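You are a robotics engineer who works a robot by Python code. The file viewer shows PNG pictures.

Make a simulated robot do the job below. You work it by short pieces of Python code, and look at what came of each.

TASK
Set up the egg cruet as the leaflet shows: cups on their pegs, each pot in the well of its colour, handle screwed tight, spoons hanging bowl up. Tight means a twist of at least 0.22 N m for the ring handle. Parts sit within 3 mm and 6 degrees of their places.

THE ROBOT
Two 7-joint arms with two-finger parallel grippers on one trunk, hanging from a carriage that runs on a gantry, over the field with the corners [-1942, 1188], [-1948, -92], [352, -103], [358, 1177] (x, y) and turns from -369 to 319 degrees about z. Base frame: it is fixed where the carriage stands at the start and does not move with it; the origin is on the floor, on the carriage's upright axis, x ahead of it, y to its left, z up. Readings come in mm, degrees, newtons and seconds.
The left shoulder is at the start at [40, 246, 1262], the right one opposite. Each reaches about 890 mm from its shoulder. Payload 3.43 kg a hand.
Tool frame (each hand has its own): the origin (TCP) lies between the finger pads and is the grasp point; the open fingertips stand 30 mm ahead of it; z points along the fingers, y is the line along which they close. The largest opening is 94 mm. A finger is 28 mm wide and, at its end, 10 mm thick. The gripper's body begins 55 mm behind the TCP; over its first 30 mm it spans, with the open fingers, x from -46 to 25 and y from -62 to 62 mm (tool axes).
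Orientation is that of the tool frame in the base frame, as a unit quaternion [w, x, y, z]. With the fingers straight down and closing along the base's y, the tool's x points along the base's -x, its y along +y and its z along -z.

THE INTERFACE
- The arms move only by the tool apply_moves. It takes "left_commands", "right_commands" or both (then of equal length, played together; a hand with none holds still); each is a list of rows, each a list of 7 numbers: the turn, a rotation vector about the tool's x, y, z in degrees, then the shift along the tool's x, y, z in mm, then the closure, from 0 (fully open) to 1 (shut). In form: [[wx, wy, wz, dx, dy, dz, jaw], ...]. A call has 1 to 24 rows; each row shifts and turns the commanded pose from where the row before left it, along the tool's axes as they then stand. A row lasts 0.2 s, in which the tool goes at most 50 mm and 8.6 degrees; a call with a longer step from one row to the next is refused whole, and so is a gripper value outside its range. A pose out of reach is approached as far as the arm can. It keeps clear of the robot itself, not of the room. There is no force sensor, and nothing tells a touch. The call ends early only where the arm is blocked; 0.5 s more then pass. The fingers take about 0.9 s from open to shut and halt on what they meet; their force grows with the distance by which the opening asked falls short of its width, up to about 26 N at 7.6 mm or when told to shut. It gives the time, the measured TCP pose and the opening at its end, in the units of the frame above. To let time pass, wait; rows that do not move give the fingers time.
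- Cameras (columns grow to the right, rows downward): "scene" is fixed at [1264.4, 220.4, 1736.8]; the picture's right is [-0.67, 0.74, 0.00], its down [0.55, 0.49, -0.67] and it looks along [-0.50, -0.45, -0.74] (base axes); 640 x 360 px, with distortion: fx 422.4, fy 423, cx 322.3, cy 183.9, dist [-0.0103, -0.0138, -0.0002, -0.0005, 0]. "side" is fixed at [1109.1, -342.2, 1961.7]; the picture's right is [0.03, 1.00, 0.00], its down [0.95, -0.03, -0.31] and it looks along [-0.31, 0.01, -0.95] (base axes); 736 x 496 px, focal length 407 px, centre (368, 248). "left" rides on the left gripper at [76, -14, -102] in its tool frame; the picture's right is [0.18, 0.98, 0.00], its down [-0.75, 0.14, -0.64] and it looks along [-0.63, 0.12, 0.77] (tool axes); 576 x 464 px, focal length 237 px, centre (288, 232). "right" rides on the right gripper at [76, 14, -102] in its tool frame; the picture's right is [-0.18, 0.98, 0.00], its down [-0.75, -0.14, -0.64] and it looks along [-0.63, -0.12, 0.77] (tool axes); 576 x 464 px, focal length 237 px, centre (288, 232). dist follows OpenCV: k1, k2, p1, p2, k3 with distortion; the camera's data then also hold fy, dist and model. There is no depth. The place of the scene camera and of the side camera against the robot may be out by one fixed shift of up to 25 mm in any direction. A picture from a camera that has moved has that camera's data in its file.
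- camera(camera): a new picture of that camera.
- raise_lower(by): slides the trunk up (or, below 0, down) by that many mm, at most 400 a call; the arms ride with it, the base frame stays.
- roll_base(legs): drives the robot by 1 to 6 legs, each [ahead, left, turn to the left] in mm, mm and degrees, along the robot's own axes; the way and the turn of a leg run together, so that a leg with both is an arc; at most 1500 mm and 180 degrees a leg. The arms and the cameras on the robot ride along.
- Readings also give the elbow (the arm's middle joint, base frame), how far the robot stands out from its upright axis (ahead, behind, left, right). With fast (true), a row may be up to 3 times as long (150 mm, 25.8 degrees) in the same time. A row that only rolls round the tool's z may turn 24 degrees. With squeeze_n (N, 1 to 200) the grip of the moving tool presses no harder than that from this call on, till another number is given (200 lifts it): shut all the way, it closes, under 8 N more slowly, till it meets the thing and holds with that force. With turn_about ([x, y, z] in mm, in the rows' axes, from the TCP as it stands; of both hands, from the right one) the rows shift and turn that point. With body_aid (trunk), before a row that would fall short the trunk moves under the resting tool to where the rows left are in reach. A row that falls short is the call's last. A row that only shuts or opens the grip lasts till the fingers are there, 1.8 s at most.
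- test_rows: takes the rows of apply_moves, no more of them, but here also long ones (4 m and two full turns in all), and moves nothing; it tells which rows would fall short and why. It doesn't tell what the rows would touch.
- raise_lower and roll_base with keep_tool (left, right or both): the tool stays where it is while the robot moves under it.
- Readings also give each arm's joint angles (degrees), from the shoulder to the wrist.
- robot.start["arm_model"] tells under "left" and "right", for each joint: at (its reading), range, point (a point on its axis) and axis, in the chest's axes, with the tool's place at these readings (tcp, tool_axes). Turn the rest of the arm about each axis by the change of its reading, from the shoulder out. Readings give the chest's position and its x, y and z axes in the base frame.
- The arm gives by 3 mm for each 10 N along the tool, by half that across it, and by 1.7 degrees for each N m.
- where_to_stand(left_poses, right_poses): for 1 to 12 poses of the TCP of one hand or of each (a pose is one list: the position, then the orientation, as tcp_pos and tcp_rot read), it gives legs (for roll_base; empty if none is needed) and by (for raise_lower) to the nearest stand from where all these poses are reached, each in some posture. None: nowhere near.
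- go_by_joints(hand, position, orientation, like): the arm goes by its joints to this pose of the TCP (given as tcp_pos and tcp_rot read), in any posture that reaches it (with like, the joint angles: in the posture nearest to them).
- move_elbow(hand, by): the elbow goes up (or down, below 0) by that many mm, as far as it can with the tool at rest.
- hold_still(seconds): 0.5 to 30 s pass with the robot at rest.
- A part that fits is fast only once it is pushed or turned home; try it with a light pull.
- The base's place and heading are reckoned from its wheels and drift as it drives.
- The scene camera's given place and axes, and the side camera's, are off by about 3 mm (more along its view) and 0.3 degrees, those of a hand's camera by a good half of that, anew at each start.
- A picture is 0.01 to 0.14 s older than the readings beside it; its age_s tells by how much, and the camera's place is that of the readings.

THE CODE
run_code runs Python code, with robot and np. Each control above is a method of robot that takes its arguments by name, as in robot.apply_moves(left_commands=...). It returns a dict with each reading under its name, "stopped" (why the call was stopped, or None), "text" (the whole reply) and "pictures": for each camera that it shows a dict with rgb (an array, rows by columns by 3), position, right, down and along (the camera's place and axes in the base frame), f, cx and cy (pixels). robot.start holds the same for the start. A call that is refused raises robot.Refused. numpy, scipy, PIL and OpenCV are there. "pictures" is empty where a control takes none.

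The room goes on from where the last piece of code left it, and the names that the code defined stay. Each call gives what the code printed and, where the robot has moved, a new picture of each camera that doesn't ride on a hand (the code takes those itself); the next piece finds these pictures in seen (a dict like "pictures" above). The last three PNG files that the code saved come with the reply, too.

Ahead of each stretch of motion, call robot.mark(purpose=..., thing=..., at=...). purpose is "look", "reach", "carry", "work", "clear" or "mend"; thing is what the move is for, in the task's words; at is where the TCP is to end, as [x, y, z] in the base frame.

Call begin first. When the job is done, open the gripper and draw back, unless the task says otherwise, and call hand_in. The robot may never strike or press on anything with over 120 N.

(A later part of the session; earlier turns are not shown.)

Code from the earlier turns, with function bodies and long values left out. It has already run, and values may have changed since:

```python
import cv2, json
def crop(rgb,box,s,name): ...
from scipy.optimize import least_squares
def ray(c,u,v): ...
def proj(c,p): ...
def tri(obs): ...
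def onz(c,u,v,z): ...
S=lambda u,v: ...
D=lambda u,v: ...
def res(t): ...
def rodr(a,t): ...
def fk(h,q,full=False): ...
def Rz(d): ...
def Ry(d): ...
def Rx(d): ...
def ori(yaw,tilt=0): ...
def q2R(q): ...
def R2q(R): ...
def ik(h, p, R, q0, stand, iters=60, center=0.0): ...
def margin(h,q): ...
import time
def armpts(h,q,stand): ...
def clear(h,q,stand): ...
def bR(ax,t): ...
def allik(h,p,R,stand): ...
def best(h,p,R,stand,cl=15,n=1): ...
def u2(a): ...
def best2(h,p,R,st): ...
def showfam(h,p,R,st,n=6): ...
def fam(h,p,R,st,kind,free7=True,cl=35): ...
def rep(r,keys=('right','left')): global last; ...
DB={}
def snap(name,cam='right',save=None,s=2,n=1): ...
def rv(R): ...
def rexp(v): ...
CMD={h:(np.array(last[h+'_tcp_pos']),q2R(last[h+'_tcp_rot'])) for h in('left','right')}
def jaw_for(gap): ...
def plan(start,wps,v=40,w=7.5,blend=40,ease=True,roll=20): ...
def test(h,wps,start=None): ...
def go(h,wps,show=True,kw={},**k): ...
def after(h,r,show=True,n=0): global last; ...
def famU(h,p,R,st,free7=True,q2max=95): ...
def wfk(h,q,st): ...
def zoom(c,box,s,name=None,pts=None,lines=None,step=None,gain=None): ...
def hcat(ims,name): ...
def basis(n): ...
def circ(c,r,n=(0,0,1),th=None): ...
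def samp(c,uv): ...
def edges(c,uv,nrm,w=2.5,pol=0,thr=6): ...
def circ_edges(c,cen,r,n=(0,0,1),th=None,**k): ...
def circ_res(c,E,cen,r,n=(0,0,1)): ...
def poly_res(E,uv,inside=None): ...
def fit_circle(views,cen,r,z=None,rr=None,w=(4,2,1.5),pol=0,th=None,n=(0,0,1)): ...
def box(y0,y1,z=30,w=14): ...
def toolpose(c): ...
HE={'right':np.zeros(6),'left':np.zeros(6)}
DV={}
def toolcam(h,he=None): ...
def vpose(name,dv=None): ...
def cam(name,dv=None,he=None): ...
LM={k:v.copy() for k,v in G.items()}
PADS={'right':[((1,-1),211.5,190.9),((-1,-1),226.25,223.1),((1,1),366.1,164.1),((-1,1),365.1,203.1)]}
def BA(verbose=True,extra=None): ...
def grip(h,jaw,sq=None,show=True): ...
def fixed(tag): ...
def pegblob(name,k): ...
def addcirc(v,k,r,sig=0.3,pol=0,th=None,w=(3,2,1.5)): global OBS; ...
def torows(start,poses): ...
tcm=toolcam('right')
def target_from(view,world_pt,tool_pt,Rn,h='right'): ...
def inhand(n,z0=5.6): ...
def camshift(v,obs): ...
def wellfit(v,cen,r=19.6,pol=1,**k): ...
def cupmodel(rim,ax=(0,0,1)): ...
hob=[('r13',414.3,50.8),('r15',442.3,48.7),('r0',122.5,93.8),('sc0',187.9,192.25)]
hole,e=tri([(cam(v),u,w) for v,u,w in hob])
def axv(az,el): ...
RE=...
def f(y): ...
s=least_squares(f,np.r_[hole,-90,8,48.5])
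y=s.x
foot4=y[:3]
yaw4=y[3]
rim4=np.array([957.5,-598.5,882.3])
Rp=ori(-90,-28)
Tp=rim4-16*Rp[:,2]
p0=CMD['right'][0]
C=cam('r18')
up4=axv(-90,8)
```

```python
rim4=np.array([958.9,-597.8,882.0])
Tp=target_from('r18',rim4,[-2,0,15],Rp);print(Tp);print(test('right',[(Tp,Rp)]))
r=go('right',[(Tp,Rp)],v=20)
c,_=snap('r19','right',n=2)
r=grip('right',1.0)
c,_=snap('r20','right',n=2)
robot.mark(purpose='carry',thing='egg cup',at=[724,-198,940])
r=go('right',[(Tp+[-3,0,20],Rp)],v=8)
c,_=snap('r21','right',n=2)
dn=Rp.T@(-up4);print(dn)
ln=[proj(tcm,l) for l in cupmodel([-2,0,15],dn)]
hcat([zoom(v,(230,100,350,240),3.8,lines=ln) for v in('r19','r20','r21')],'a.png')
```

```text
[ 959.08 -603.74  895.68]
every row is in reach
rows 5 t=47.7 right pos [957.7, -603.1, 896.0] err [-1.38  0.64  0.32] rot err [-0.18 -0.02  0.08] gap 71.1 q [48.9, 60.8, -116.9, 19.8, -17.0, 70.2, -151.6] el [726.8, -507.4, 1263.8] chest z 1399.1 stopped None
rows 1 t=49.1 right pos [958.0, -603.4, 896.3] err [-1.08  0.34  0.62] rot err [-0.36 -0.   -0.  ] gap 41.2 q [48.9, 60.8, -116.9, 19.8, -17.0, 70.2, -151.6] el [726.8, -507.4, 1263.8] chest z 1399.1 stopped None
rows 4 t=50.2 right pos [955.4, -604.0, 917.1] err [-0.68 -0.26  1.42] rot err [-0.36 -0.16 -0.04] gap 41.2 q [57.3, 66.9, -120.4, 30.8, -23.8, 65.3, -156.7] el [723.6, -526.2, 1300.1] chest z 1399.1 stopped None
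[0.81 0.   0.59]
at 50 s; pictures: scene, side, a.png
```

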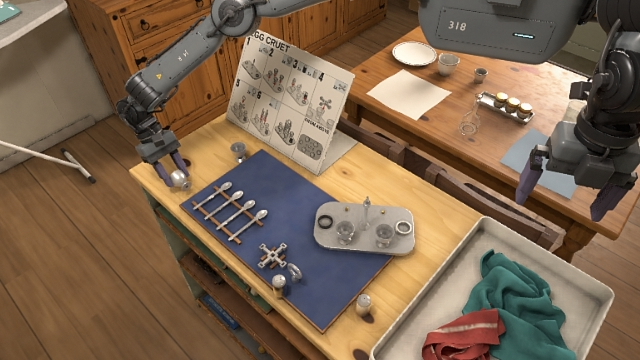

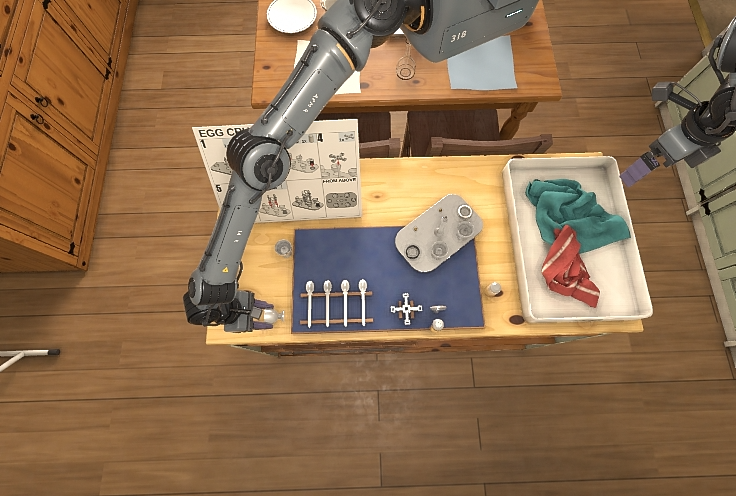

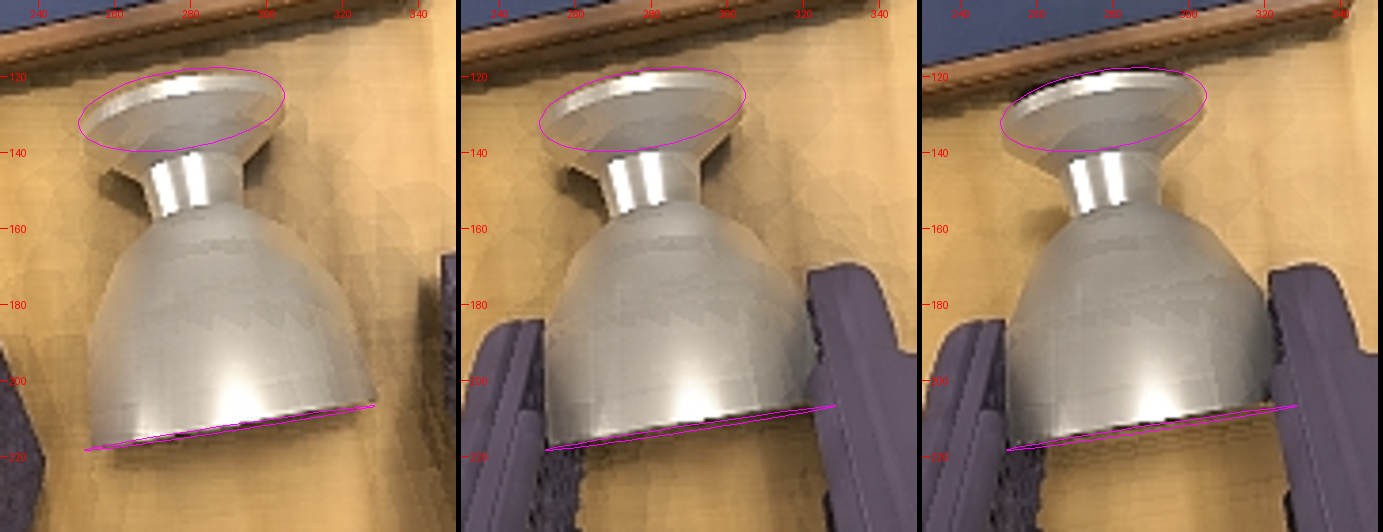

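```python
Rq=ori(110,54);gp=np.array([-1.6,0,15]);Tq=np.array([719.4,-185.5,930.8])-Rq@gp;print(Tq)
def Rs(s): return ori(90+20*s,28+26*s)@Rz(-180+180*s)
Wp=[((940,-585,965),Rs(0.05)),((880,-490,995),Rs(0.35)),((810,-370,1000),Rs(0.7)),(Tq+[14,-38,50],Rs(1)),(Tq+[0,0,36],Rq)]
t=test('right',Wp+[(Tq,Rq),(Tq-60*Rq[:,2],Rq)]);print(t)
assert 'every row' in t
r=go('right',Wp,v=32,w=7.8,blend=45)
c,_=snap('r22','right','a.png',n=2)
zoom('r22',(200,30,380,240),5,'b.png',lines=ln,pts=[proj(cam('r22'),LM['pegB'])])
print(pegblob('r22','pegB'),proj(cam('r22'),LM['pegB']))
```

```text
[ 723.87 -197.79  938.32]
every row is in reach
rows 29 t=56.9 right pos [724.5, -197.1, 975.7] err [0.63 0.69 1.38] rot err [-0.1  -0.17  0.2 ] gap 41.2 q [64.1, 80.1, -114.1, 115.1, -17.4, 23.9, 31.1] el [686.9, -571.3, 1350.1] chest z 1399.1 stopped None
(267.6147002534854, 76.65427439797212, np.float64(6.262207550185054)) [269.34  71.48]
at 57 s; pictures: scene, side, a.png, b.png
```

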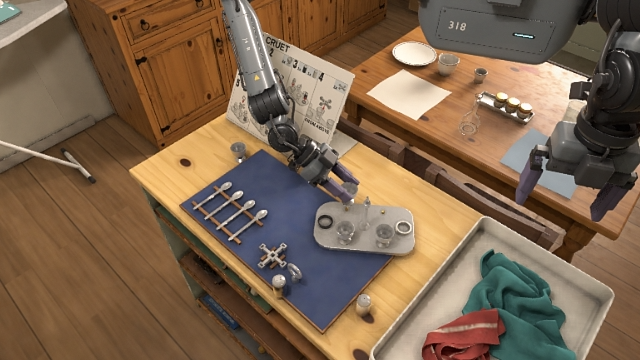

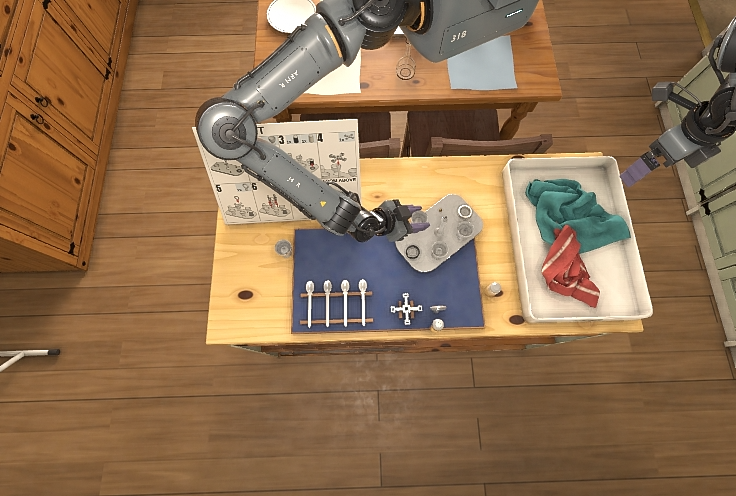

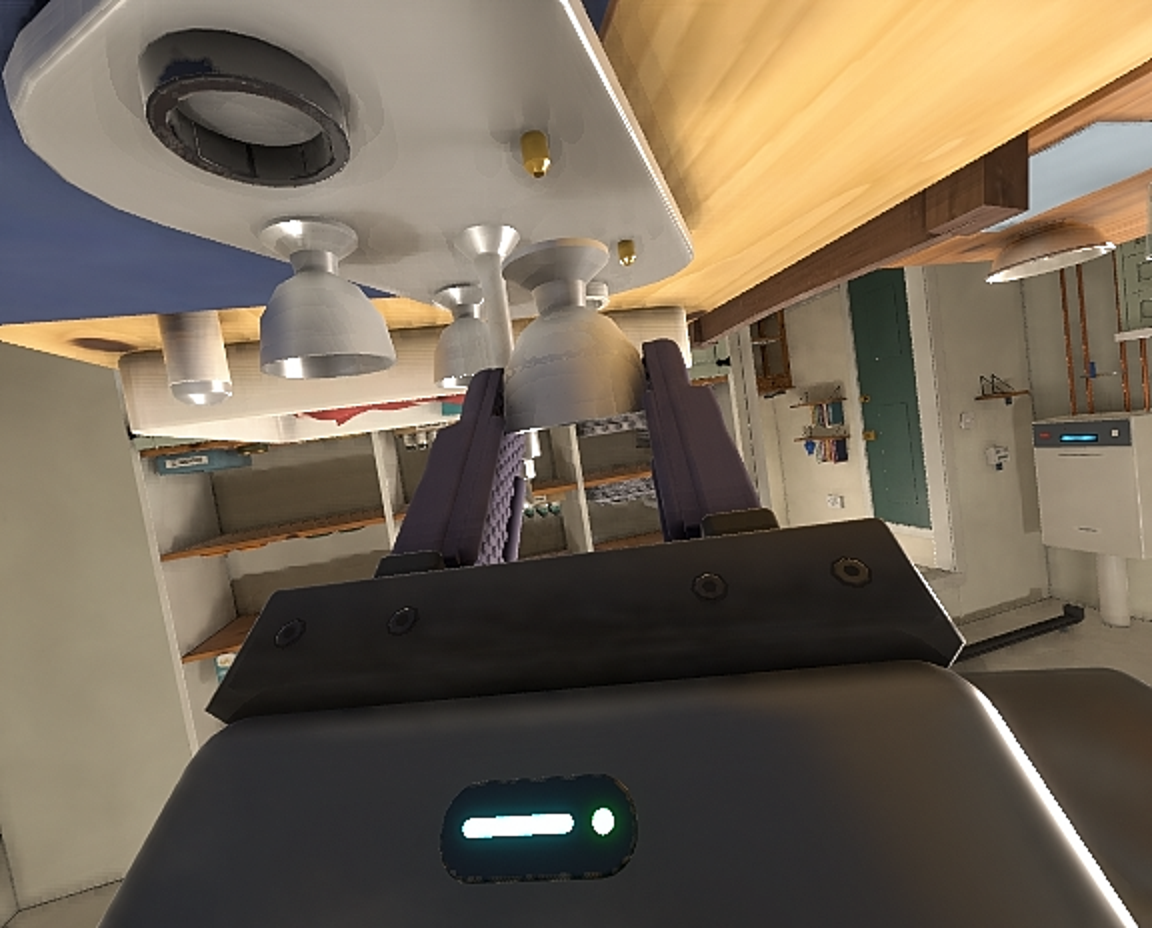

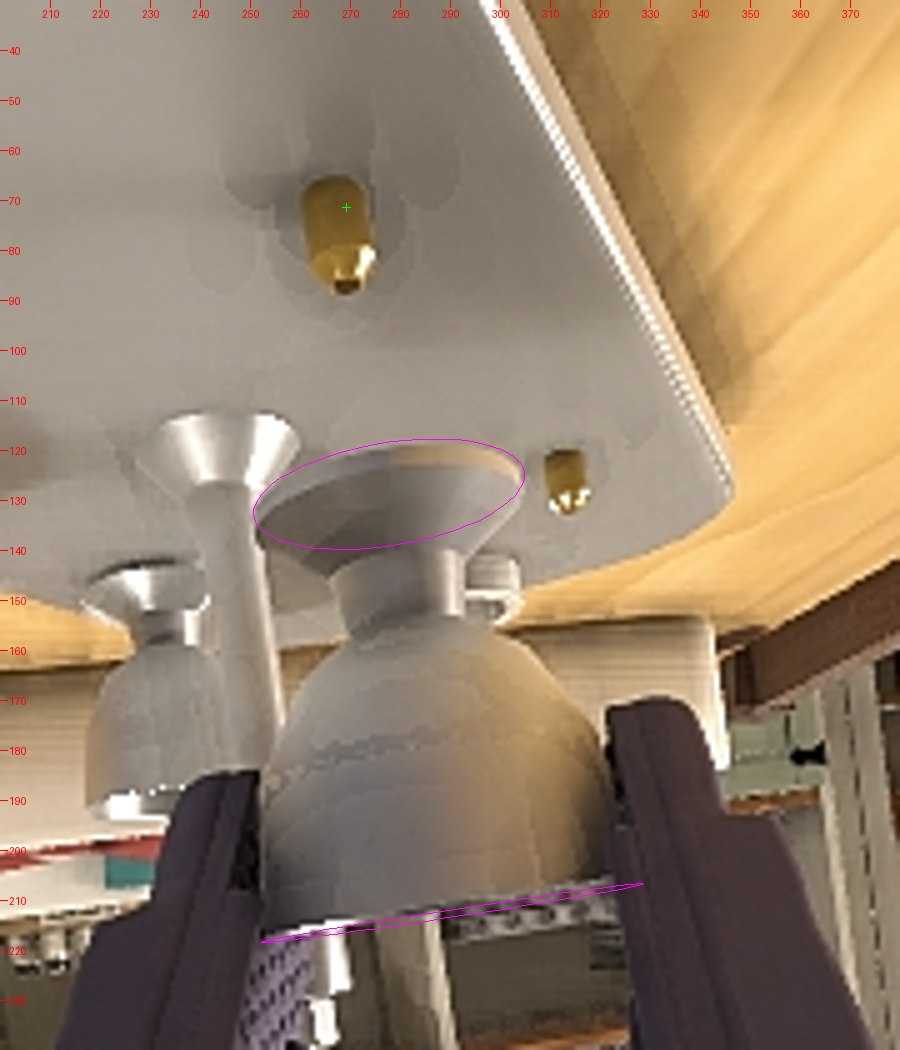

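```python
from scipy.spatial import ConvexHull
TH=np.radians(np.arange(0,360,10.));CS=np.c_[np.cos(TH),np.sin(TH),0*TH]
def hull(C,cen,prof,Rm=None):
    Pw=np.vstack([CS*r+[0,0,z] for r,z in prof])
    if Rm is not None: Pw=Pw@Rm.T
    uv=proj(C,Pw+cen);i=ConvexHull(uv).vertices;return uv[np.r_[i,i[0]]]
def resample(poly,ds):
    d=np.r_[0,np.cumsum(np.linalg.norm(np.diff(poly,axis=0),axis=1))];s=np.arange(0,d[-1],max(ds,d[-1]/60))
    f=lambda s:np.c_[np.interp(s%d[-1],d,poly[:,0]),np.interp(s%d[-1],d,poly[:,1])]
    t=f(s+.7)-f(s-.7);n=np.c_[t[:,1],-t[:,0]];return f(s),n/np.linalg.norm(n,axis=1)[:,None]
# tray params: x,y,z,yaw,pa,pb,wd,wr,wh,wi,postr,pegr,pegh1,pegr2,pegh2
TR=np.array([729.7,-119.9,882.3,-53.6,47,47,97.7,19.6,7.3,15.8,14,4,7.5,1.7,12])
def trayshape(C,k,t):
    o=t[:3];Rt=Rz(t[3])
    if k[:3]=='peg':
        a,b={'A':(-1,-1),'B':(1,-1),'C':(-1,1),'D':(1,1)}[k[3]]
        return hull(C,o+Rt@[a*t[4],b*t[5],0],[(t[11],0),(t[11],t[12]),(t[13],t[14])])
    if k=='K': return hull(C,o+Rt@[t[6],0,0],[(t[7],0),(t[7],t[8])])
    if k=='W': return hull(C,o+Rt@[-t[6],0,0],[(t[7],t[8])])
    if k=='Wi': return hull(C,o+Rt@[-t[6],0,0],[(t[9],t[8])])
    if k=='post': return hull(C,o,[(t[10],0)])
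def satedges(C,uv,nr,w):
    a=C['rgb'].astype(float);s=np.clip((a[...,0]-a[...,2])/(a[...,0]+20),0,1)*300;s=np.maximum(s,(a.min(-1)-215)*4)
    return edges(dict(rgb=np.repeat(s[...,None],3,-1)),uv,nr,w=w,pol=-1)
def findE(v,k,t,w,dv=None):
    C=cam(v,dv);poly=trayshape(C,k,t);uv,nr=resample(poly,1.5)
    ok=(uv[:,0]>4)&(uv[:,0]<572)&(uv[:,1]>4);uv,nr=uv[ok],nr[ok]
    if k[:3]=='peg': return satedges(C,uv,nr,w)
    return edges(C,uv,nr,w=w,pol={'K':1,'W':-1,'Wi':1,'post':0}[k])
TV={'r1':['pegA','pegC','pegD','K','post'],'r2':['pegA','pegB','K','post'],'r4':['pegA','pegB','pegC','W','Wi','post'],'r5':['pegA','pegB','K','post'],'r8':['pegC','pegD'],'r9':['K'],'r16':['pegC','W','Wi'],'r17':['W','Wi'],'r22':['pegA','pegB','K']}
def trayBA(ws=(3,1.5),views=None,free=True,sig=.8):
    global TR
    views=views or list(TV)
    for w in ws:
        ES={(v,k):findE(v,k,TR,w) for v in views for k in TV[v]}
        T0=TR.copy()
        def unpack(x): return (x[:15],x[15:21],x[21:]) if free else (T0,HE['right'],x)
        def f(x):
            t,he,d=unpack(x);o=[]
            if free:
                o+=[he/[1.8,1.8,1.8,.2,.2,.2],(t-T0)/5];tcc=toolcam('right',he)
                o+=[(proj(tcc,[sx*13.27,sy*47.05,29.8])-[u,w_])/0.6 for (sx,sy),u,w_ in PADS['right']]
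            for i,v in enumerate(views):
                dv=d[6*i:6*i+6];o.append(dv/[sig,sig,sig,.1,.1,.1]);C=cam(v,dv,he if DB[v]['cam']=='right' else None)
                for k in TV[v]:
                    E=ES[v,k]
                    if len(E): o.append(poly_res(E,trayshape(C,k,t))/0.8)
            return np.concatenate(o)
        x0=np.concatenate([DV.get(v,np.zeros(6)) for v in views])
        if free: x0=np.r_[TR,HE['right'],x0]
        s=least_squares(f,x0,loss='soft_l1',f_scale=0.7,max_nfev=12,diff_step=None,x_scale=1.0)
        t,he,d=unpack(s.x);TR=t.copy();HE['right']=he.copy()
        for i,v in enumerate(views): DV[v]=d[6*i:6*i+6].copy()
    print('TR',TR,'HE',HE['right'],'cost',s.cost,len(s.fun))
    for v in views: print(v,DV[v],{k:(len(ES[v,k]),round(float(np.median(np.abs(poly_res(ES[v,k],trayshape(cam(v),k,TR))))),2)) for k in TV[v] if len(ES[v,k])})
    return ES
t0=time.time();ES=trayBA((4,2,1.3));print(time.time()-t0)
tcm=toolcam('right')
zoom('r22',(60,5,330,140),5,'a.png',lines=[trayshape(cam('r22'),k,TR) for k in('pegA','pegB','K','post')])
```

```text
TR [ 730.2  -120.19  882.67  -53.7    46.82   46.9    97.46   19.31    8.74   15.66   13.94    3.66    6.73   -0.     11.07] HE [ 2.02 -0.4   1.6  -0.05  0.26  0.12] cost 78.8667527797662 1193
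r1 [-0.12  0.78  0.17  0.01  0.01 -0.01] {'pegA': (16, 0.16), 'pegC': (19, 0.17), 'pegD': (19, 0.24), 'K': (57, 0.13), 'post': (34, 0.34)}
r2 [ 0.74  0.14  0.38 -0.01  0.01 -0.03] {'pegA': (21, 0.13), 'pegB': (24, 0.24), 'K': (58, 0.17), 'post': (41, 0.34)}
r4 [ 0.4  -1.   -0.55 -0.04 -0.   -0.03] {'pegA': (19, 0.19), 'pegB': (26, 0.27), 'pegC': (26, 0.27), 'W': (60, 0.12), 'Wi': (60, 0.12), 'post': (51, 0.13)}
r5 [ 0.69  0.1   0.74  0.04  0.06 -0.02] {'pegA': (22, 0.23), 'pegB': (25, 0.2), 'K': (59, 0.16), 'post': (39, 0.27)}
r8 [-0.37  0.17 -0.12 -0.01 -0.    0.01] {'pegC': (20, 0.15), 'pegD': (21, 0.14)}
r9 [ 0.03  0.04  0.1   0.   -0.    0.  ] {'K': (55, 0.17)}
r16 [-0.73 -0.06 -0.25 -0.   -0.01 -0.01] {'pegC': (20, 0.38), 'W': (60, 0.12), 'Wi': (60, 0.11)}
r17 [ 0.15  0.2  -0.5  -0.   -0.02 -0.  ] {'W': (60, 0.11), 'Wi': (60, 0.1)}
r22 [-1.22 -1.83  0.08 -0.11 -0.53  0.02] {'pegA': (23, 0.32), 'pegB': (22, 0.16), 'K': (33, 0.29)}
27.632002115249634
at 57 s; pictures: a.png
```

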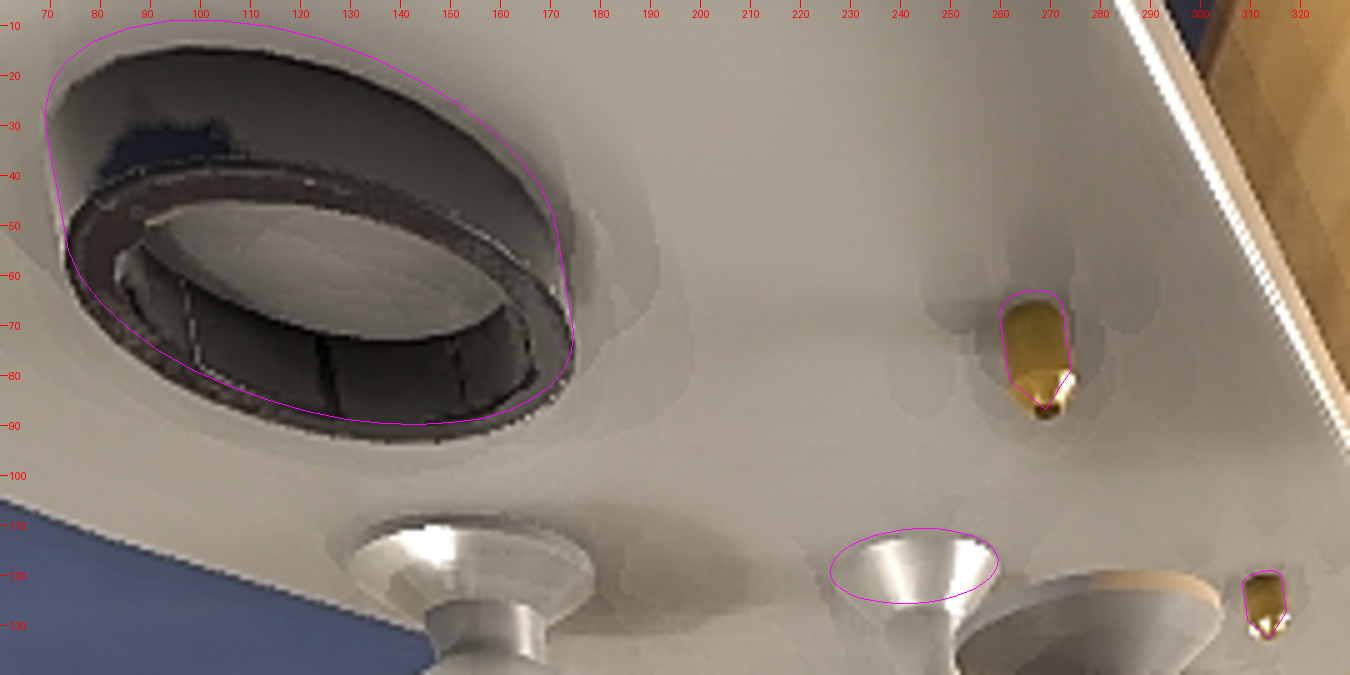

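```python
TR[11:15]=[3.7,7.5,1.5,11.5]
def shapecen(C,k,t):
    M=cv2.moments(trayshape(C,k,t).astype(np.float32));return np.array([M['m10'],M['m01']])/M['m00']
def initview(v,obs):
    def f(d):
        C=cam(v,np.r_[d,0,0,0]);return np.concatenate([shapecen(C,k,TR)-[u,w] for k,u,w in obs]+[d/10])
    s=least_squares(f,np.zeros(3),diff_step=None,jac=lambda d:np.array([(f(d+0.1*e)-f(d-0.1*e))/0.2 for e in np.eye(3)]).T);DV[v]=np.r_[s.x,0,0,0];print(v,s.x,s.fun)
initview('r22',[('pegB',267.6,76.65),('pegA',313.2,126.2),('K',122,54)])
ES=trayBA((3,1.5),views=['r22'],free=False,sig=3)
ES=trayBA((1.5,1.3),sig=1.2)
tcm=toolcam('right')
zoom('r22',(60,5,330,140),5,'a.png',lines=[trayshape(cam('r22'),k,TR) for k in('pegA','pegB','K','post')])
```

```text
r22 [-0.44 -2.02 -0.95] [-0.04  0.32 -0.07  0.13  0.06 -0.31 -0.04 -0.2  -0.09]
TR [ 730.2  -120.19  882.67  -53.7    46.82   46.9    97.46   19.31    8.74   15.66   13.94    3.7     7.5     1.5    11.5 ] HE [ 2.02 -0.4   1.6  -0.05  0.26  0.12] cost 11.998853403509555 121
r22 [-0.49 -1.59 -1.57  0.03  0.03 -0.02] {'pegA': (23, 0.17), 'pegB': (36, 0.18), 'K': (56, 0.2)}
TR [ 730.18 -120.22  882.98  -53.66   46.74   46.9    97.44   19.27    8.83   15.64   13.94    3.65    7.35    0.     11.08] HE [ 2.19 -0.47  1.72 -0.05  0.18  0.11] cost 66.97762138095662 1229
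r1 [ 0.04  0.94  0.37  0.01 -0.01 -0.  ] {'pegA': (16, 0.14), 'pegC': (18, 0.17), 'pegD': (18, 0.13), 'K': (57, 0.12), 'post': (34, 0.27)}
r2 [ 0.8   0.4   0.55 -0.01  0.01 -0.02] {'pegA': (20, 0.11), 'pegB': (21, 0.18), 'K': (58, 0.19), 'post': (40, 0.26)}
r4 [ 0.5  -1.12 -0.26 -0.02 -0.02 -0.02] {'pegA': (20, 0.15), 'pegB': (27, 0.31), 'pegC': (27, 0.2), 'W': (60, 0.15), 'Wi': (60, 0.15), 'post': (51, 0.13)}
r5 [ 0.82  0.2   1.1   0.02  0.04 -0.01] {'pegA': (23, 0.15), 'pegB': (25, 0.11), 'K': (60, 0.15), 'post': (38, 0.28)}
r8 [-0.49  0.38 -0.28 -0.01 -0.01  0.01] {'pegC': (19, 0.1), 'pegD': (21, 0.09)}
r9 [-0.02 -0.03  0.23  0.    0.   -0.  ] {'K': (55, 0.19)}
r16 [-0.89 -0.14 -0.07  0.   -0.02 -0.02] {'pegC': (20, 0.32), 'W': (60, 0.15), 'Wi': (60, 0.1)}
r17 [-0.05  0.07 -0.42 -0.   -0.01  0.  ] {'W': (60, 0.1), 'Wi': (61, 0.11)}
r22 [-0.6  -1.66 -1.25 -0.02 -0.03  0.  ] {'pegA': (23, 0.14), 'pegB': (37, 0.17), 'K': (57, 0.21)}
at 57 s; pictures: a.png
```

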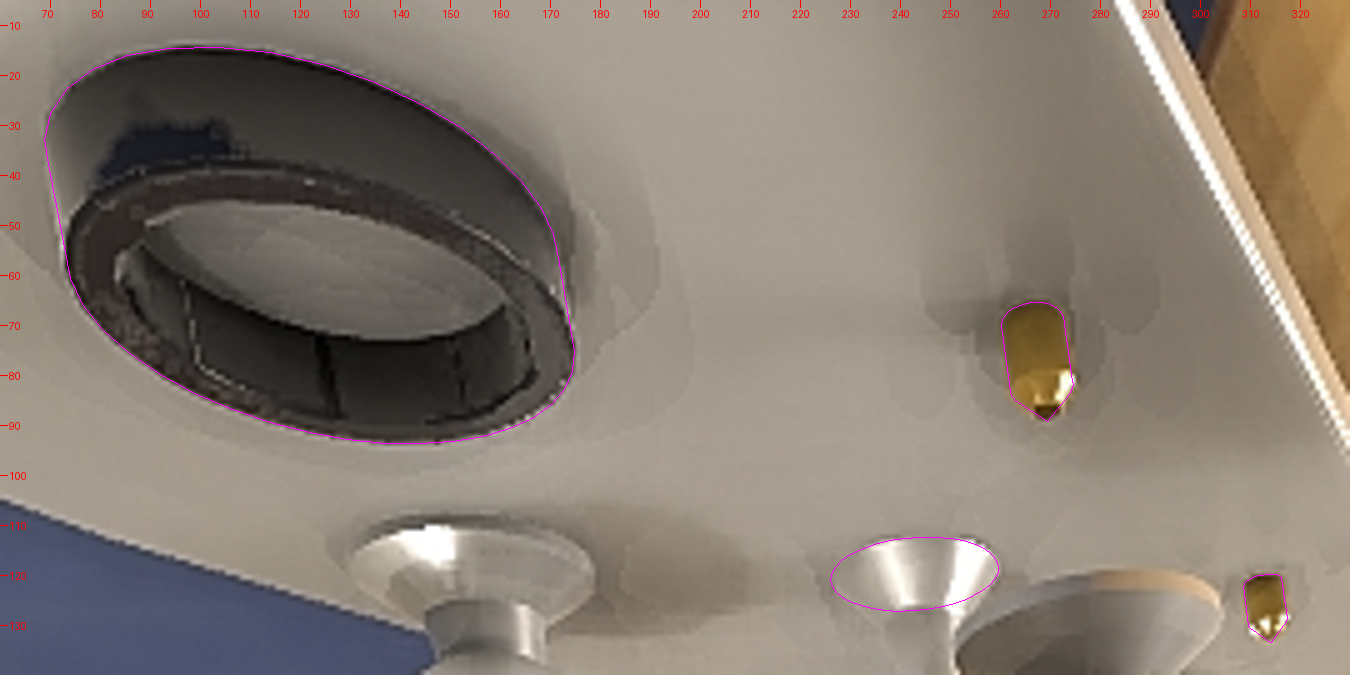

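```python
def pegpos(k,t=None):
    t=TR if t is None else t;a,b={'A':(-1,-1),'B':(1,-1),'C':(-1,1),'D':(1,1)}[k];return t[:3]+Rz(t[3])@[a*t[4],b*t[5],0]
def wellpos(k): return TR[:3]+Rz(TR[3])@[TR[6]*(1 if k=='K' else -1),0,0]
prof=[(15.8,0),(15.8,1.8),(6.7,8),(6.7,15),(13,19),(17.5,25),(20,32),(22.5,48.3)]
def proflines(C,foot,up,prof=prof): return [proj(C,circ(np.array(foot)+z*np.array(up),r,up)) for r,z in prof]
C=cam('r22')
a=zoom('r22',(120,100,210,200),7,lines=proflines(C,pegpos('D'),[0,0,1]))
upT=-dn;footT=np.array([-1.6,0,15])+48.3*dn
b=zoom('r22',(240,110,340,225),7,lines=proflines(tcm,footT,upT))
hcat([a,b],'a.png')
a=zoom('r19',(240,110,340,225),7,lines=proflines(tcm,footT,upT));b=zoom('r21',(240,110,340,225),7,lines=proflines(tcm,footT,upT));hcat([a,b],'b.png')
```

```text
at 57 s; pictures: a.png, b.png
```

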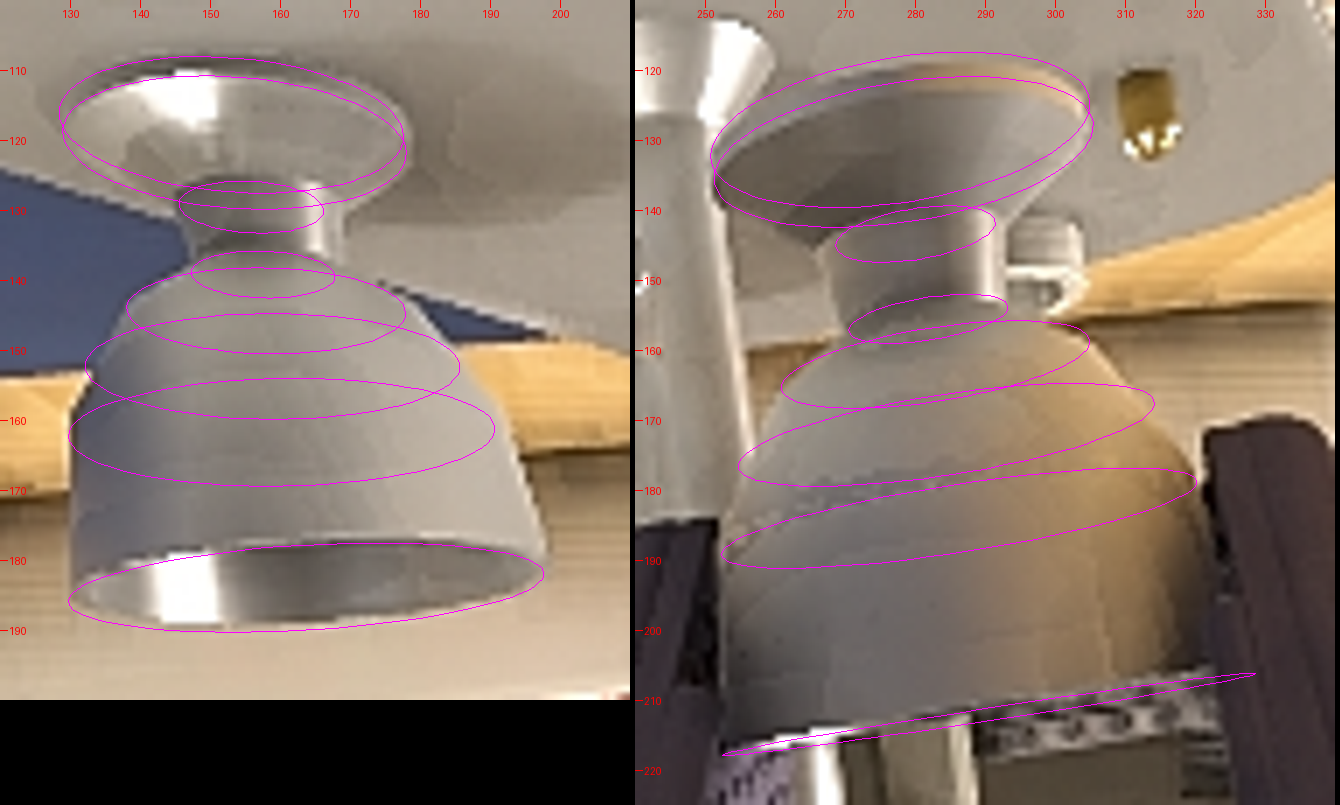

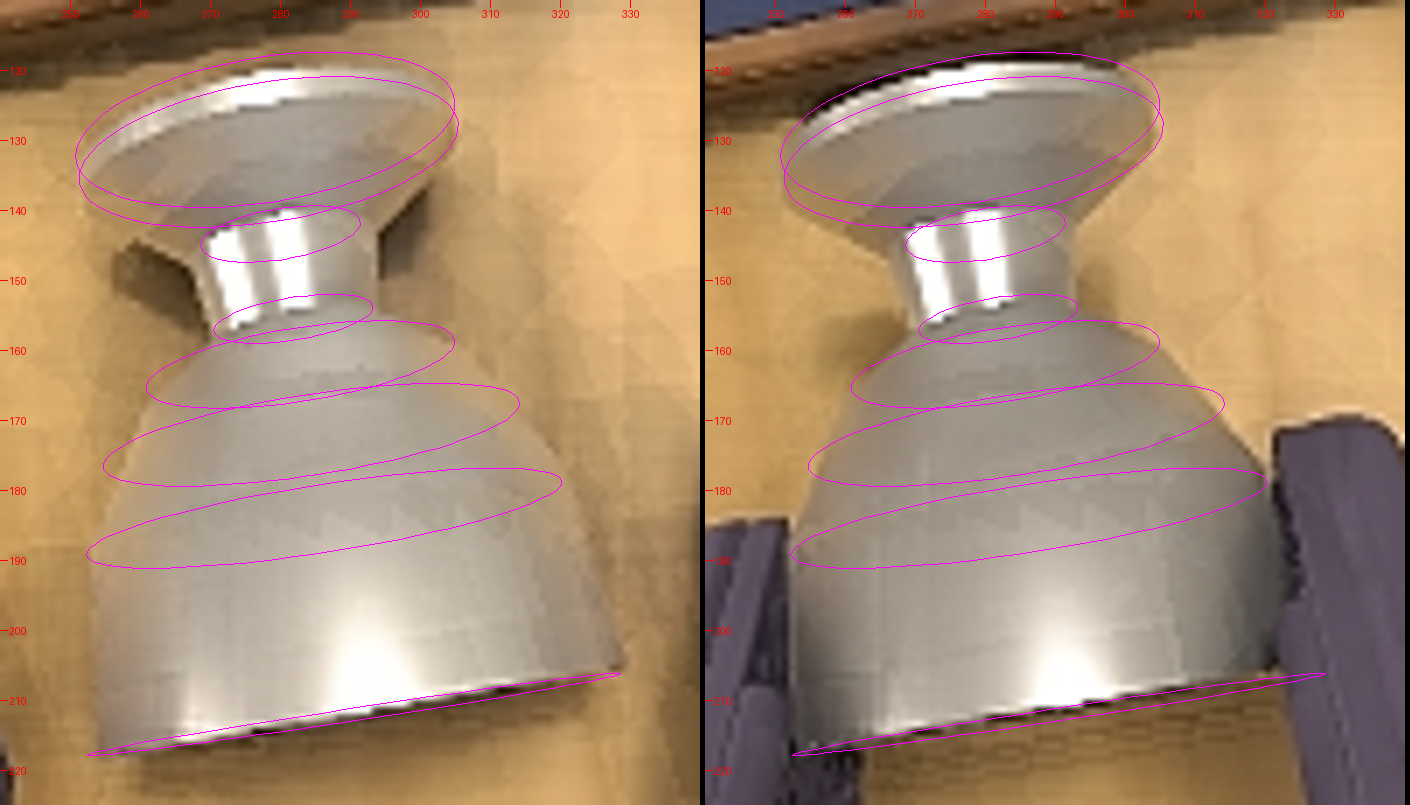

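```python
vd=(footT-tcm['position']);vd/=np.linalg.norm(vd);ft=footT+0.8*vd+0.5*upT
T=target_from('r22',pegpos('B'),ft,Rq);print(T,CMD['right'][0])
r=go('right',[(T+[0,0,20],Rq),(T+[0,0,5],Rq)],v=9,blend=5)
c,_=snap('r23','right',n=2);DV['r23']=DV['r22'].copy();TV['r23']=['K'];ES=trayBA((3,1.5),views=['r23'],free=False,sig=2)
p,Rv=vpose('r23');print('foot rel peg',p+Rv@ft-pegpos('B'))
zoom('r23',(220,90,360,230),6,'a.png',lines=proflines(tcm,ft,upT)+[trayshape(cam('r23'),'pegB',TR)])
```

```text
[ 725.33 -197.09  939.05] [ 723.87 -197.79  974.32]
rows 5 t=58.5 right pos [724.5, -198.4, 943.7] err [-0.83 -1.31 -0.35] rot err [-0.01  0.14  0.19] gap 41.2 q [60.5, 76.0, -114.7, 109.9, -13.7, 25.2, 30.4] el [699.6, -558.7, 1332.9] chest z 1399.1 stopped None
TR [ 730.18 -120.22  882.98  -53.66   46.74   46.9    97.44   19.27    8.83   15.64   13.94    3.65    7.35    0.     11.08] HE [ 2.19 -0.47  1.72 -0.05  0.18  0.11] cost 5.554750539363459 64
r23 [-0.2  -1.95 -0.5  -0.01  0.03 -0.  ] {'K': (58, 0.27)}
foot rel peg [-0.58 -1.08  4.87]
at 58 s; pictures: scene, side, a.png
```

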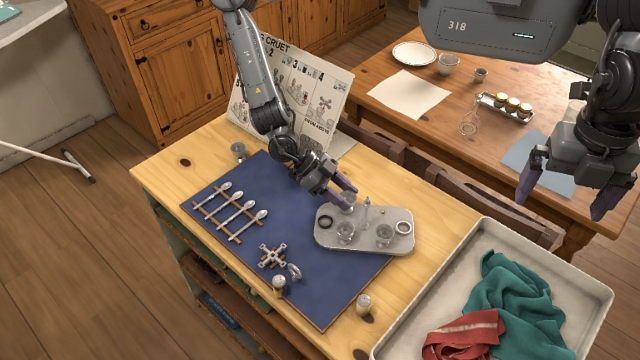

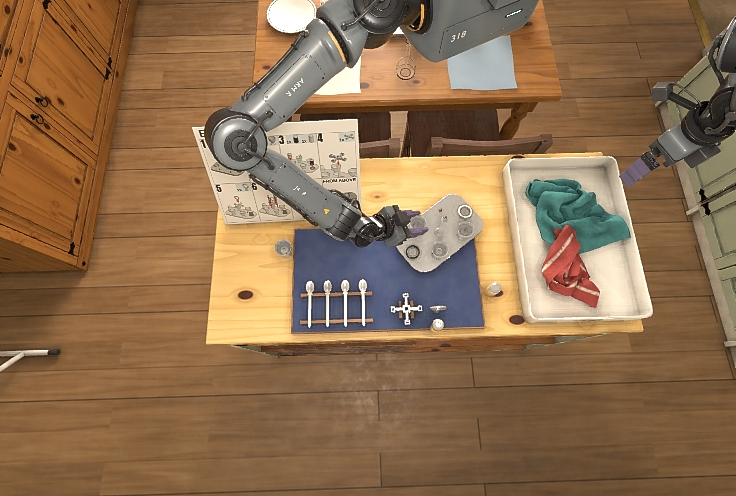

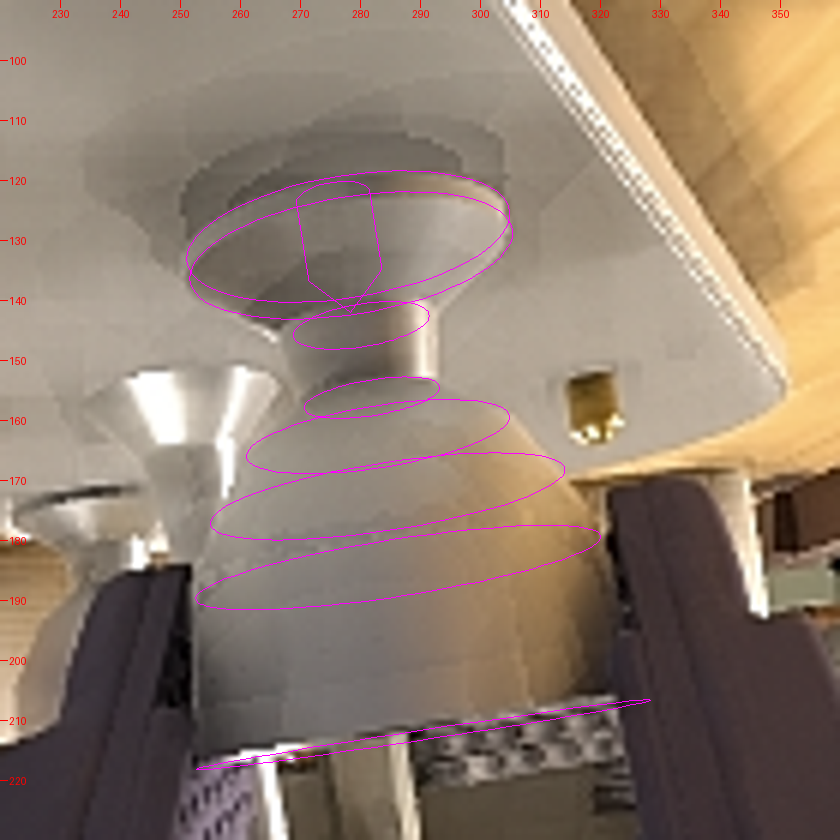

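```python
r=go('right',[(T+[0.2,0.4,-0.8],Rq)],v=4)
c,_=snap('r24','right',n=2);c['contact']=True
robot.mark(purpose='clear',thing='egg cup',at=[745,-250,1000])
r=grip('right',jaw_for(62))
c,_=snap('r25','right',n=2);DV['r25']=DV['r23'].copy();TV['r25']=['K','pegA'];ES=trayBA((3,1.5),views=['r25'],free=False,sig=2)
hcat([zoom('r24',(220,90,360,230),4.8,lines=proflines(tcm,ft,upT)),zoom('r25',(220,90,360,230),4.8,lines=proflines(cam('r25'),pegpos('B'),[0,0,1]))],'a.png')
x,e,Es=fit_circle([cam('r18')],[769,-556,908.4],22.6,z=908.4,rr=22.6,w=(4,2,1.2));print(x,e)
zoom('r18',(0,110,110,195),6,'b.png',lines=[proj(cam('r18'),circ(x[:3],22.6))])
```

```text
rows 3 t=59.2 right pos [726.2, -198.5, 940.4] err [ 0.67 -1.81  2.15] rot err [0.22 0.29 0.15] gap 41.2 q [60.0, 75.4, -114.7, 109.1, -13.1, 25.6, 30.3] el [699.6, -558.5, 1328.7] chest z 1399.2 stopped None
rows 1 t=60.0 right pos [726.0, -194.8, 939.2] err [0.47 1.89 0.95] rot err [-0.27 -0.06  0.29] gap 62.2 q [60.0, 75.2, -114.7, 109.2, -13.3, 24.9, 30.2] el [699.9, -556.2, 1328.6] chest z 1399.1 stopped None
TR [ 730.18 -120.22  882.98  -53.66   46.74   46.9    97.44   19.27    8.83   15.64   13.94    3.65    7.35    0.     11.08] HE [ 2.19 -0.47  1.72 -0.05  0.18  0.11] cost 8.267705625644625 83
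r25 [-0.42 -1.71 -0.56 -0.01  0.02 -0.03] {'K': (54, 0.22), 'pegA': (23, 0.32)}
[ 771.95 -555.99  908.4    22.07] 0.4554944339460952
at 60 s; pictures: scene, side, a.png, b.png
```

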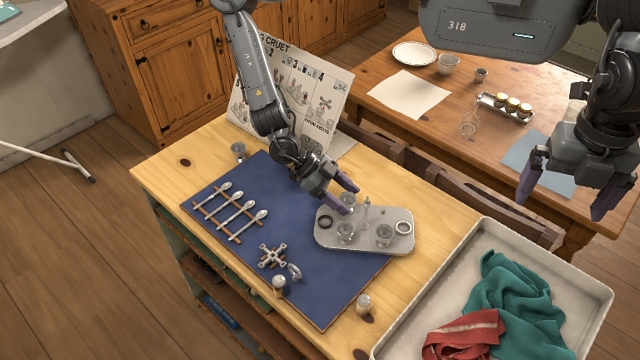

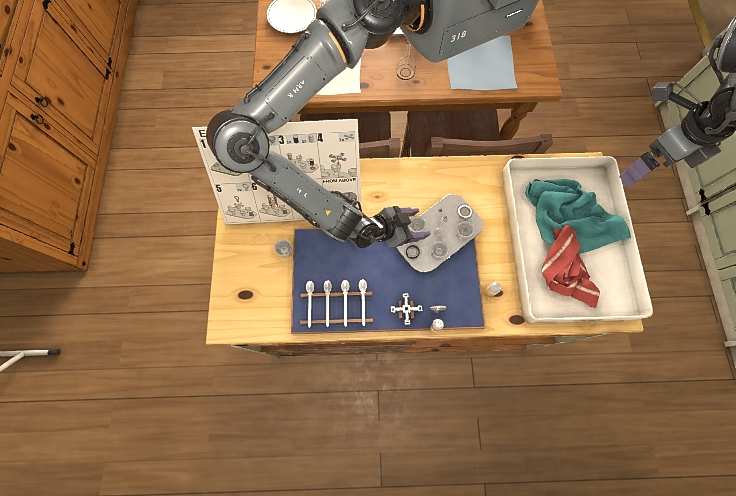

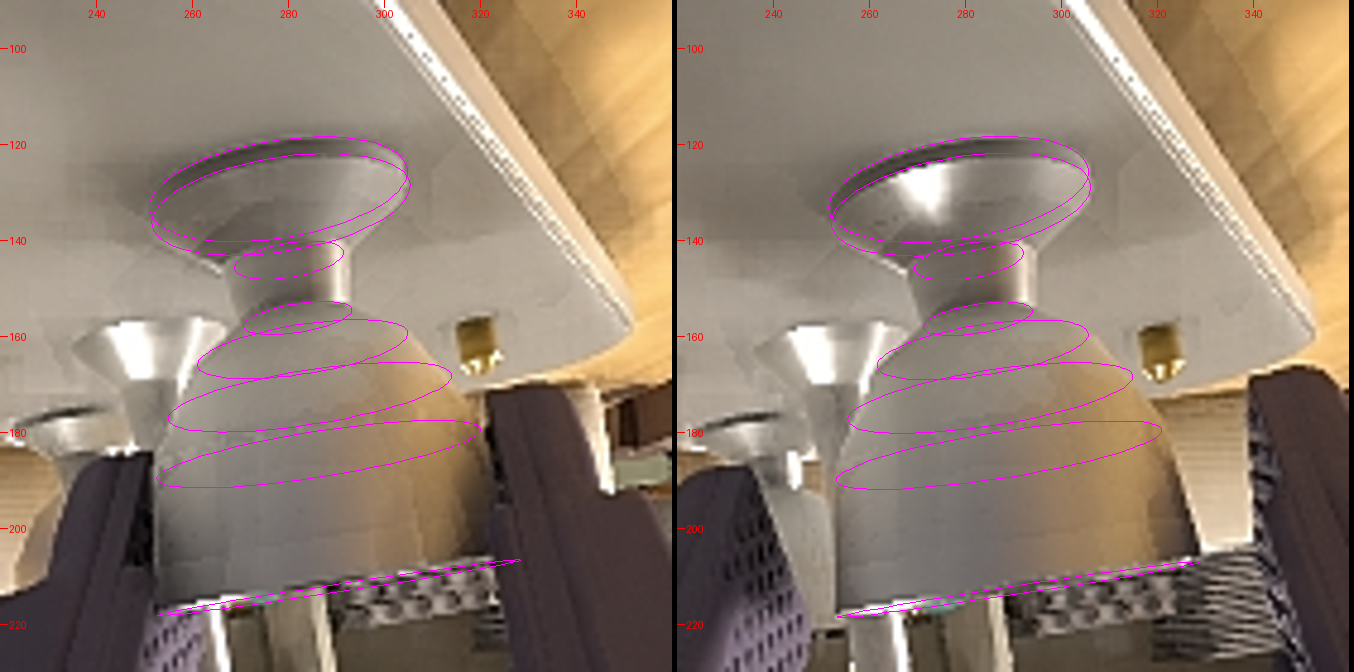

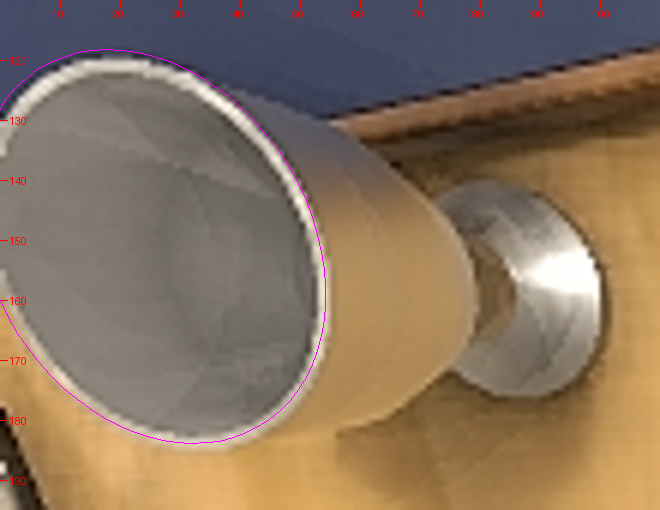

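```python
c2=np.array([771.3,-556,908.4]);R=ori(172)
p0=CMD['right'][0]
robot.mark(purpose='reach',thing='egg cup',at=[771,-556,914])
Wp=[(p0-62*Rq[:,2]+[0,0,8],Rq),((775,-430,995),ori(140,22)),((c2[0],c2[1]+3,972),R)]
t=test('right',Wp+[((c2[0],c2[1],914),R),((c2[0],c2[1],1000),R),((760,-330,1015),R),((668,-230,1015),R),((660,-140,1000),R),((664,-110,937),R)]);print(t)
assert 'every row' in t
r=go('right',Wp,v=40,blend=28)
c,_=snap('r26','right','a.png',n=2)
x,e,Es=fit_circle([cam('r26')],c2,22.6,rr=22.6,w=(3,2,1.2));print(x,e)
x,e,Es=fit_circle([cam('r26')],c2,22.6,z=908.4,w=(3,2,1.2));print(x,e)
```

```text
every row is in reach
rows 15 t=63.5 right pos [770.6, -551.8, 971.8] err [-0.7  1.2 -0.2] rot err [-0.12 -0.11  0.2 ] gap 62.2 q [72.3, 107.5, -109.2, 108.6, -53.9, -5.9, -59.0] el [559.4, -635.9, 1408.5] chest z 1396.3 stopped None
[ 769.07 -556.13  908.68   22.6 ] 0.1492165566111849
[ 768.94 -556.09  908.4    22.64] 0.14921656024330626
at 63 s; pictures: scene, side, a.png
```

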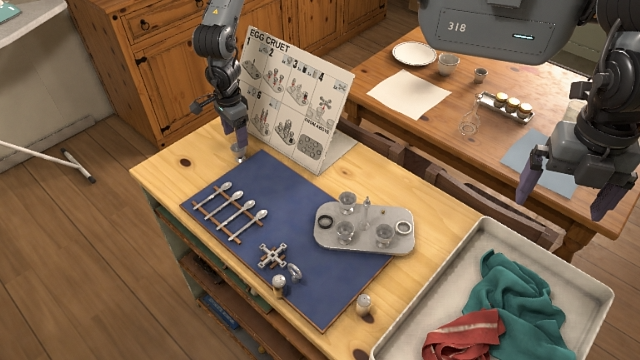

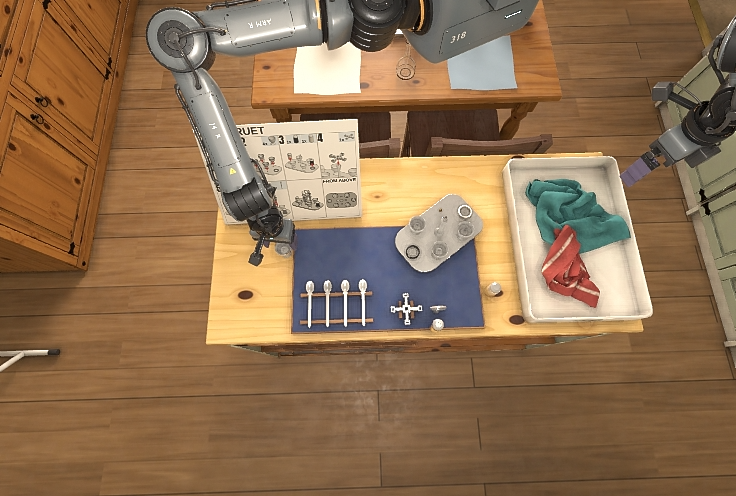

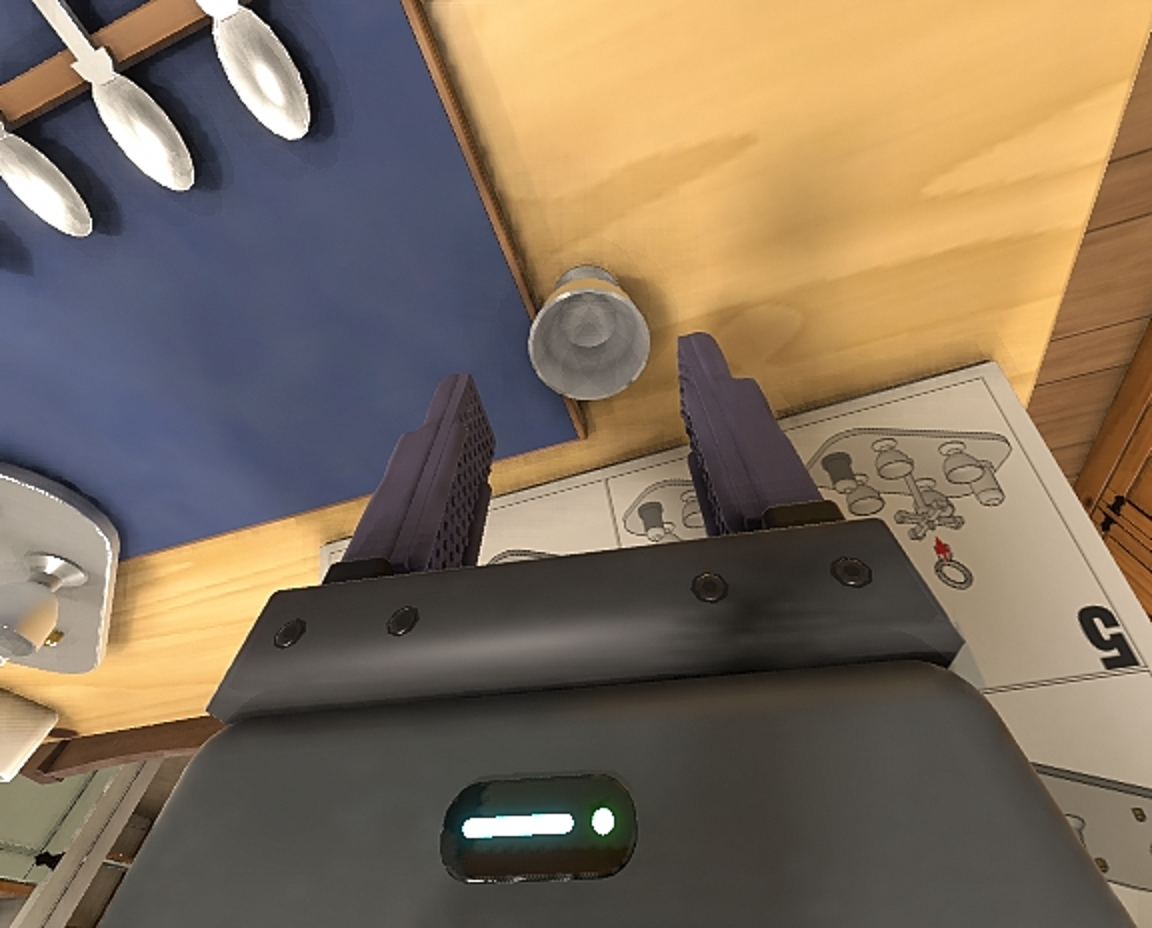

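```python
T=target_from('r26',[769.0,-556.1,908.5],[0,0,5.5],R);print(T)
r=go('right',[((T[0],T[1],948),R),(T,R)],v=26,blend=12)
r=grip('right',1.0)
c,_=snap('r27','right',n=1);print(inhand('r27'))
robot.mark(purpose='carry',thing='egg cup',at=[664,-110,937])
r=go('right',[(T+[0,0,22],R)],v=10)
c,_=snap('r28','right',n=2);ih,e=inhand('r28');print(ih,e)
assert r['right_finger_gap']>40
r=go('right',[((768,-520,1000),R),((745,-330,1012),R),((668,-230,1010),R),((660,-160,995),R),((660,-142,968),R)],v=40,blend=35)
c,_=snap('r29','right','a.png',n=2);print(inhand('r29'))
TV['r29']=['pegA','W','Wi'];ES=trayBA((3,1.5),views=['r29'],free=False,sig=2)
zoom('r29',(130,90,350,260),5,'b.png',lines=[trayshape(cam('r29'),k,TR) for k in TV['r29']]+[proj(tcm,l) for l in cupmodel(ih[:3])])
```

```text
[ 769.13 -556.34  913.99]
rows 4 t=64.7 right pos [768.3, -555.2, 914.8] err [-0.83  1.14  0.81] rot err [-0.12 -0.11  0.2 ] gap 62.2 q [67.6, 99.5, -117.3, 101.6, -40.6, -5.3, -58.5] el [595.9, -623.8, 1398.9] chest z 1401.5 stopped None
rows 1 t=65.8 right pos [768.4, -555.5, 914.8] err [-0.73  0.84  0.81] rot err [-0.12 -0.11  0.2 ] gap 44.6 q [67.6, 99.5, -117.3, 101.6, -40.6, -5.3, -58.5] el [595.9, -623.8, 1398.9] chest z 1401.5 stopped None
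(array([-0.55, -0.15,  6.27, 22.6 ]), np.float64(0.15406183895273529))
rows 4 t=66.9 right pos [769.4, -554.7, 935.5] err [ 0.27  1.64 -0.49] rot err [-0.12 -0.11  0.09] gap 44.5 q [68.2, 102.5, -113.8, 104.2, -44.9, -5.6, -58.9] el [584.3, -631.3, 1404.2] chest z 1401.5 stopped None
[-0.71 -0.16  6.57 22.6 ] 0.22451406525402423
rows 14 t=70.1 right pos [659.6, -142.2, 967.4] err [-0.4 -0.2 -0.6] rot err [0.01 0.11 0.09] gap 44.5 q [75.1, 40.4, -112.1, 129.5, -71.6, -28.6, 29.4] el [806.7, -372.1, 1317.9] chest z 1401.0 stopped None
(array([-0.96, -0.33,  6.92, 22.6 ]), np.float64(0.24716364233536534))
TR [ 730.18 -120.22  882.98  -53.66   46.74   46.9    97.44   19.27    8.83   15.64   13.94    3.65    7.35    0.     11.08] HE [ 2.19 -0.47  1.72 -0.05  0.18  0.11] cost 5.955436503661517 148
r29 [ 0.2  -0.34  0.35  0.   -0.01  0.  ] {'pegA': (23, 0.21), 'W': (59, 0.18), 'Wi': (60, 0.12)}
at 70 s; pictures: scene, side, a.png, b.png
```

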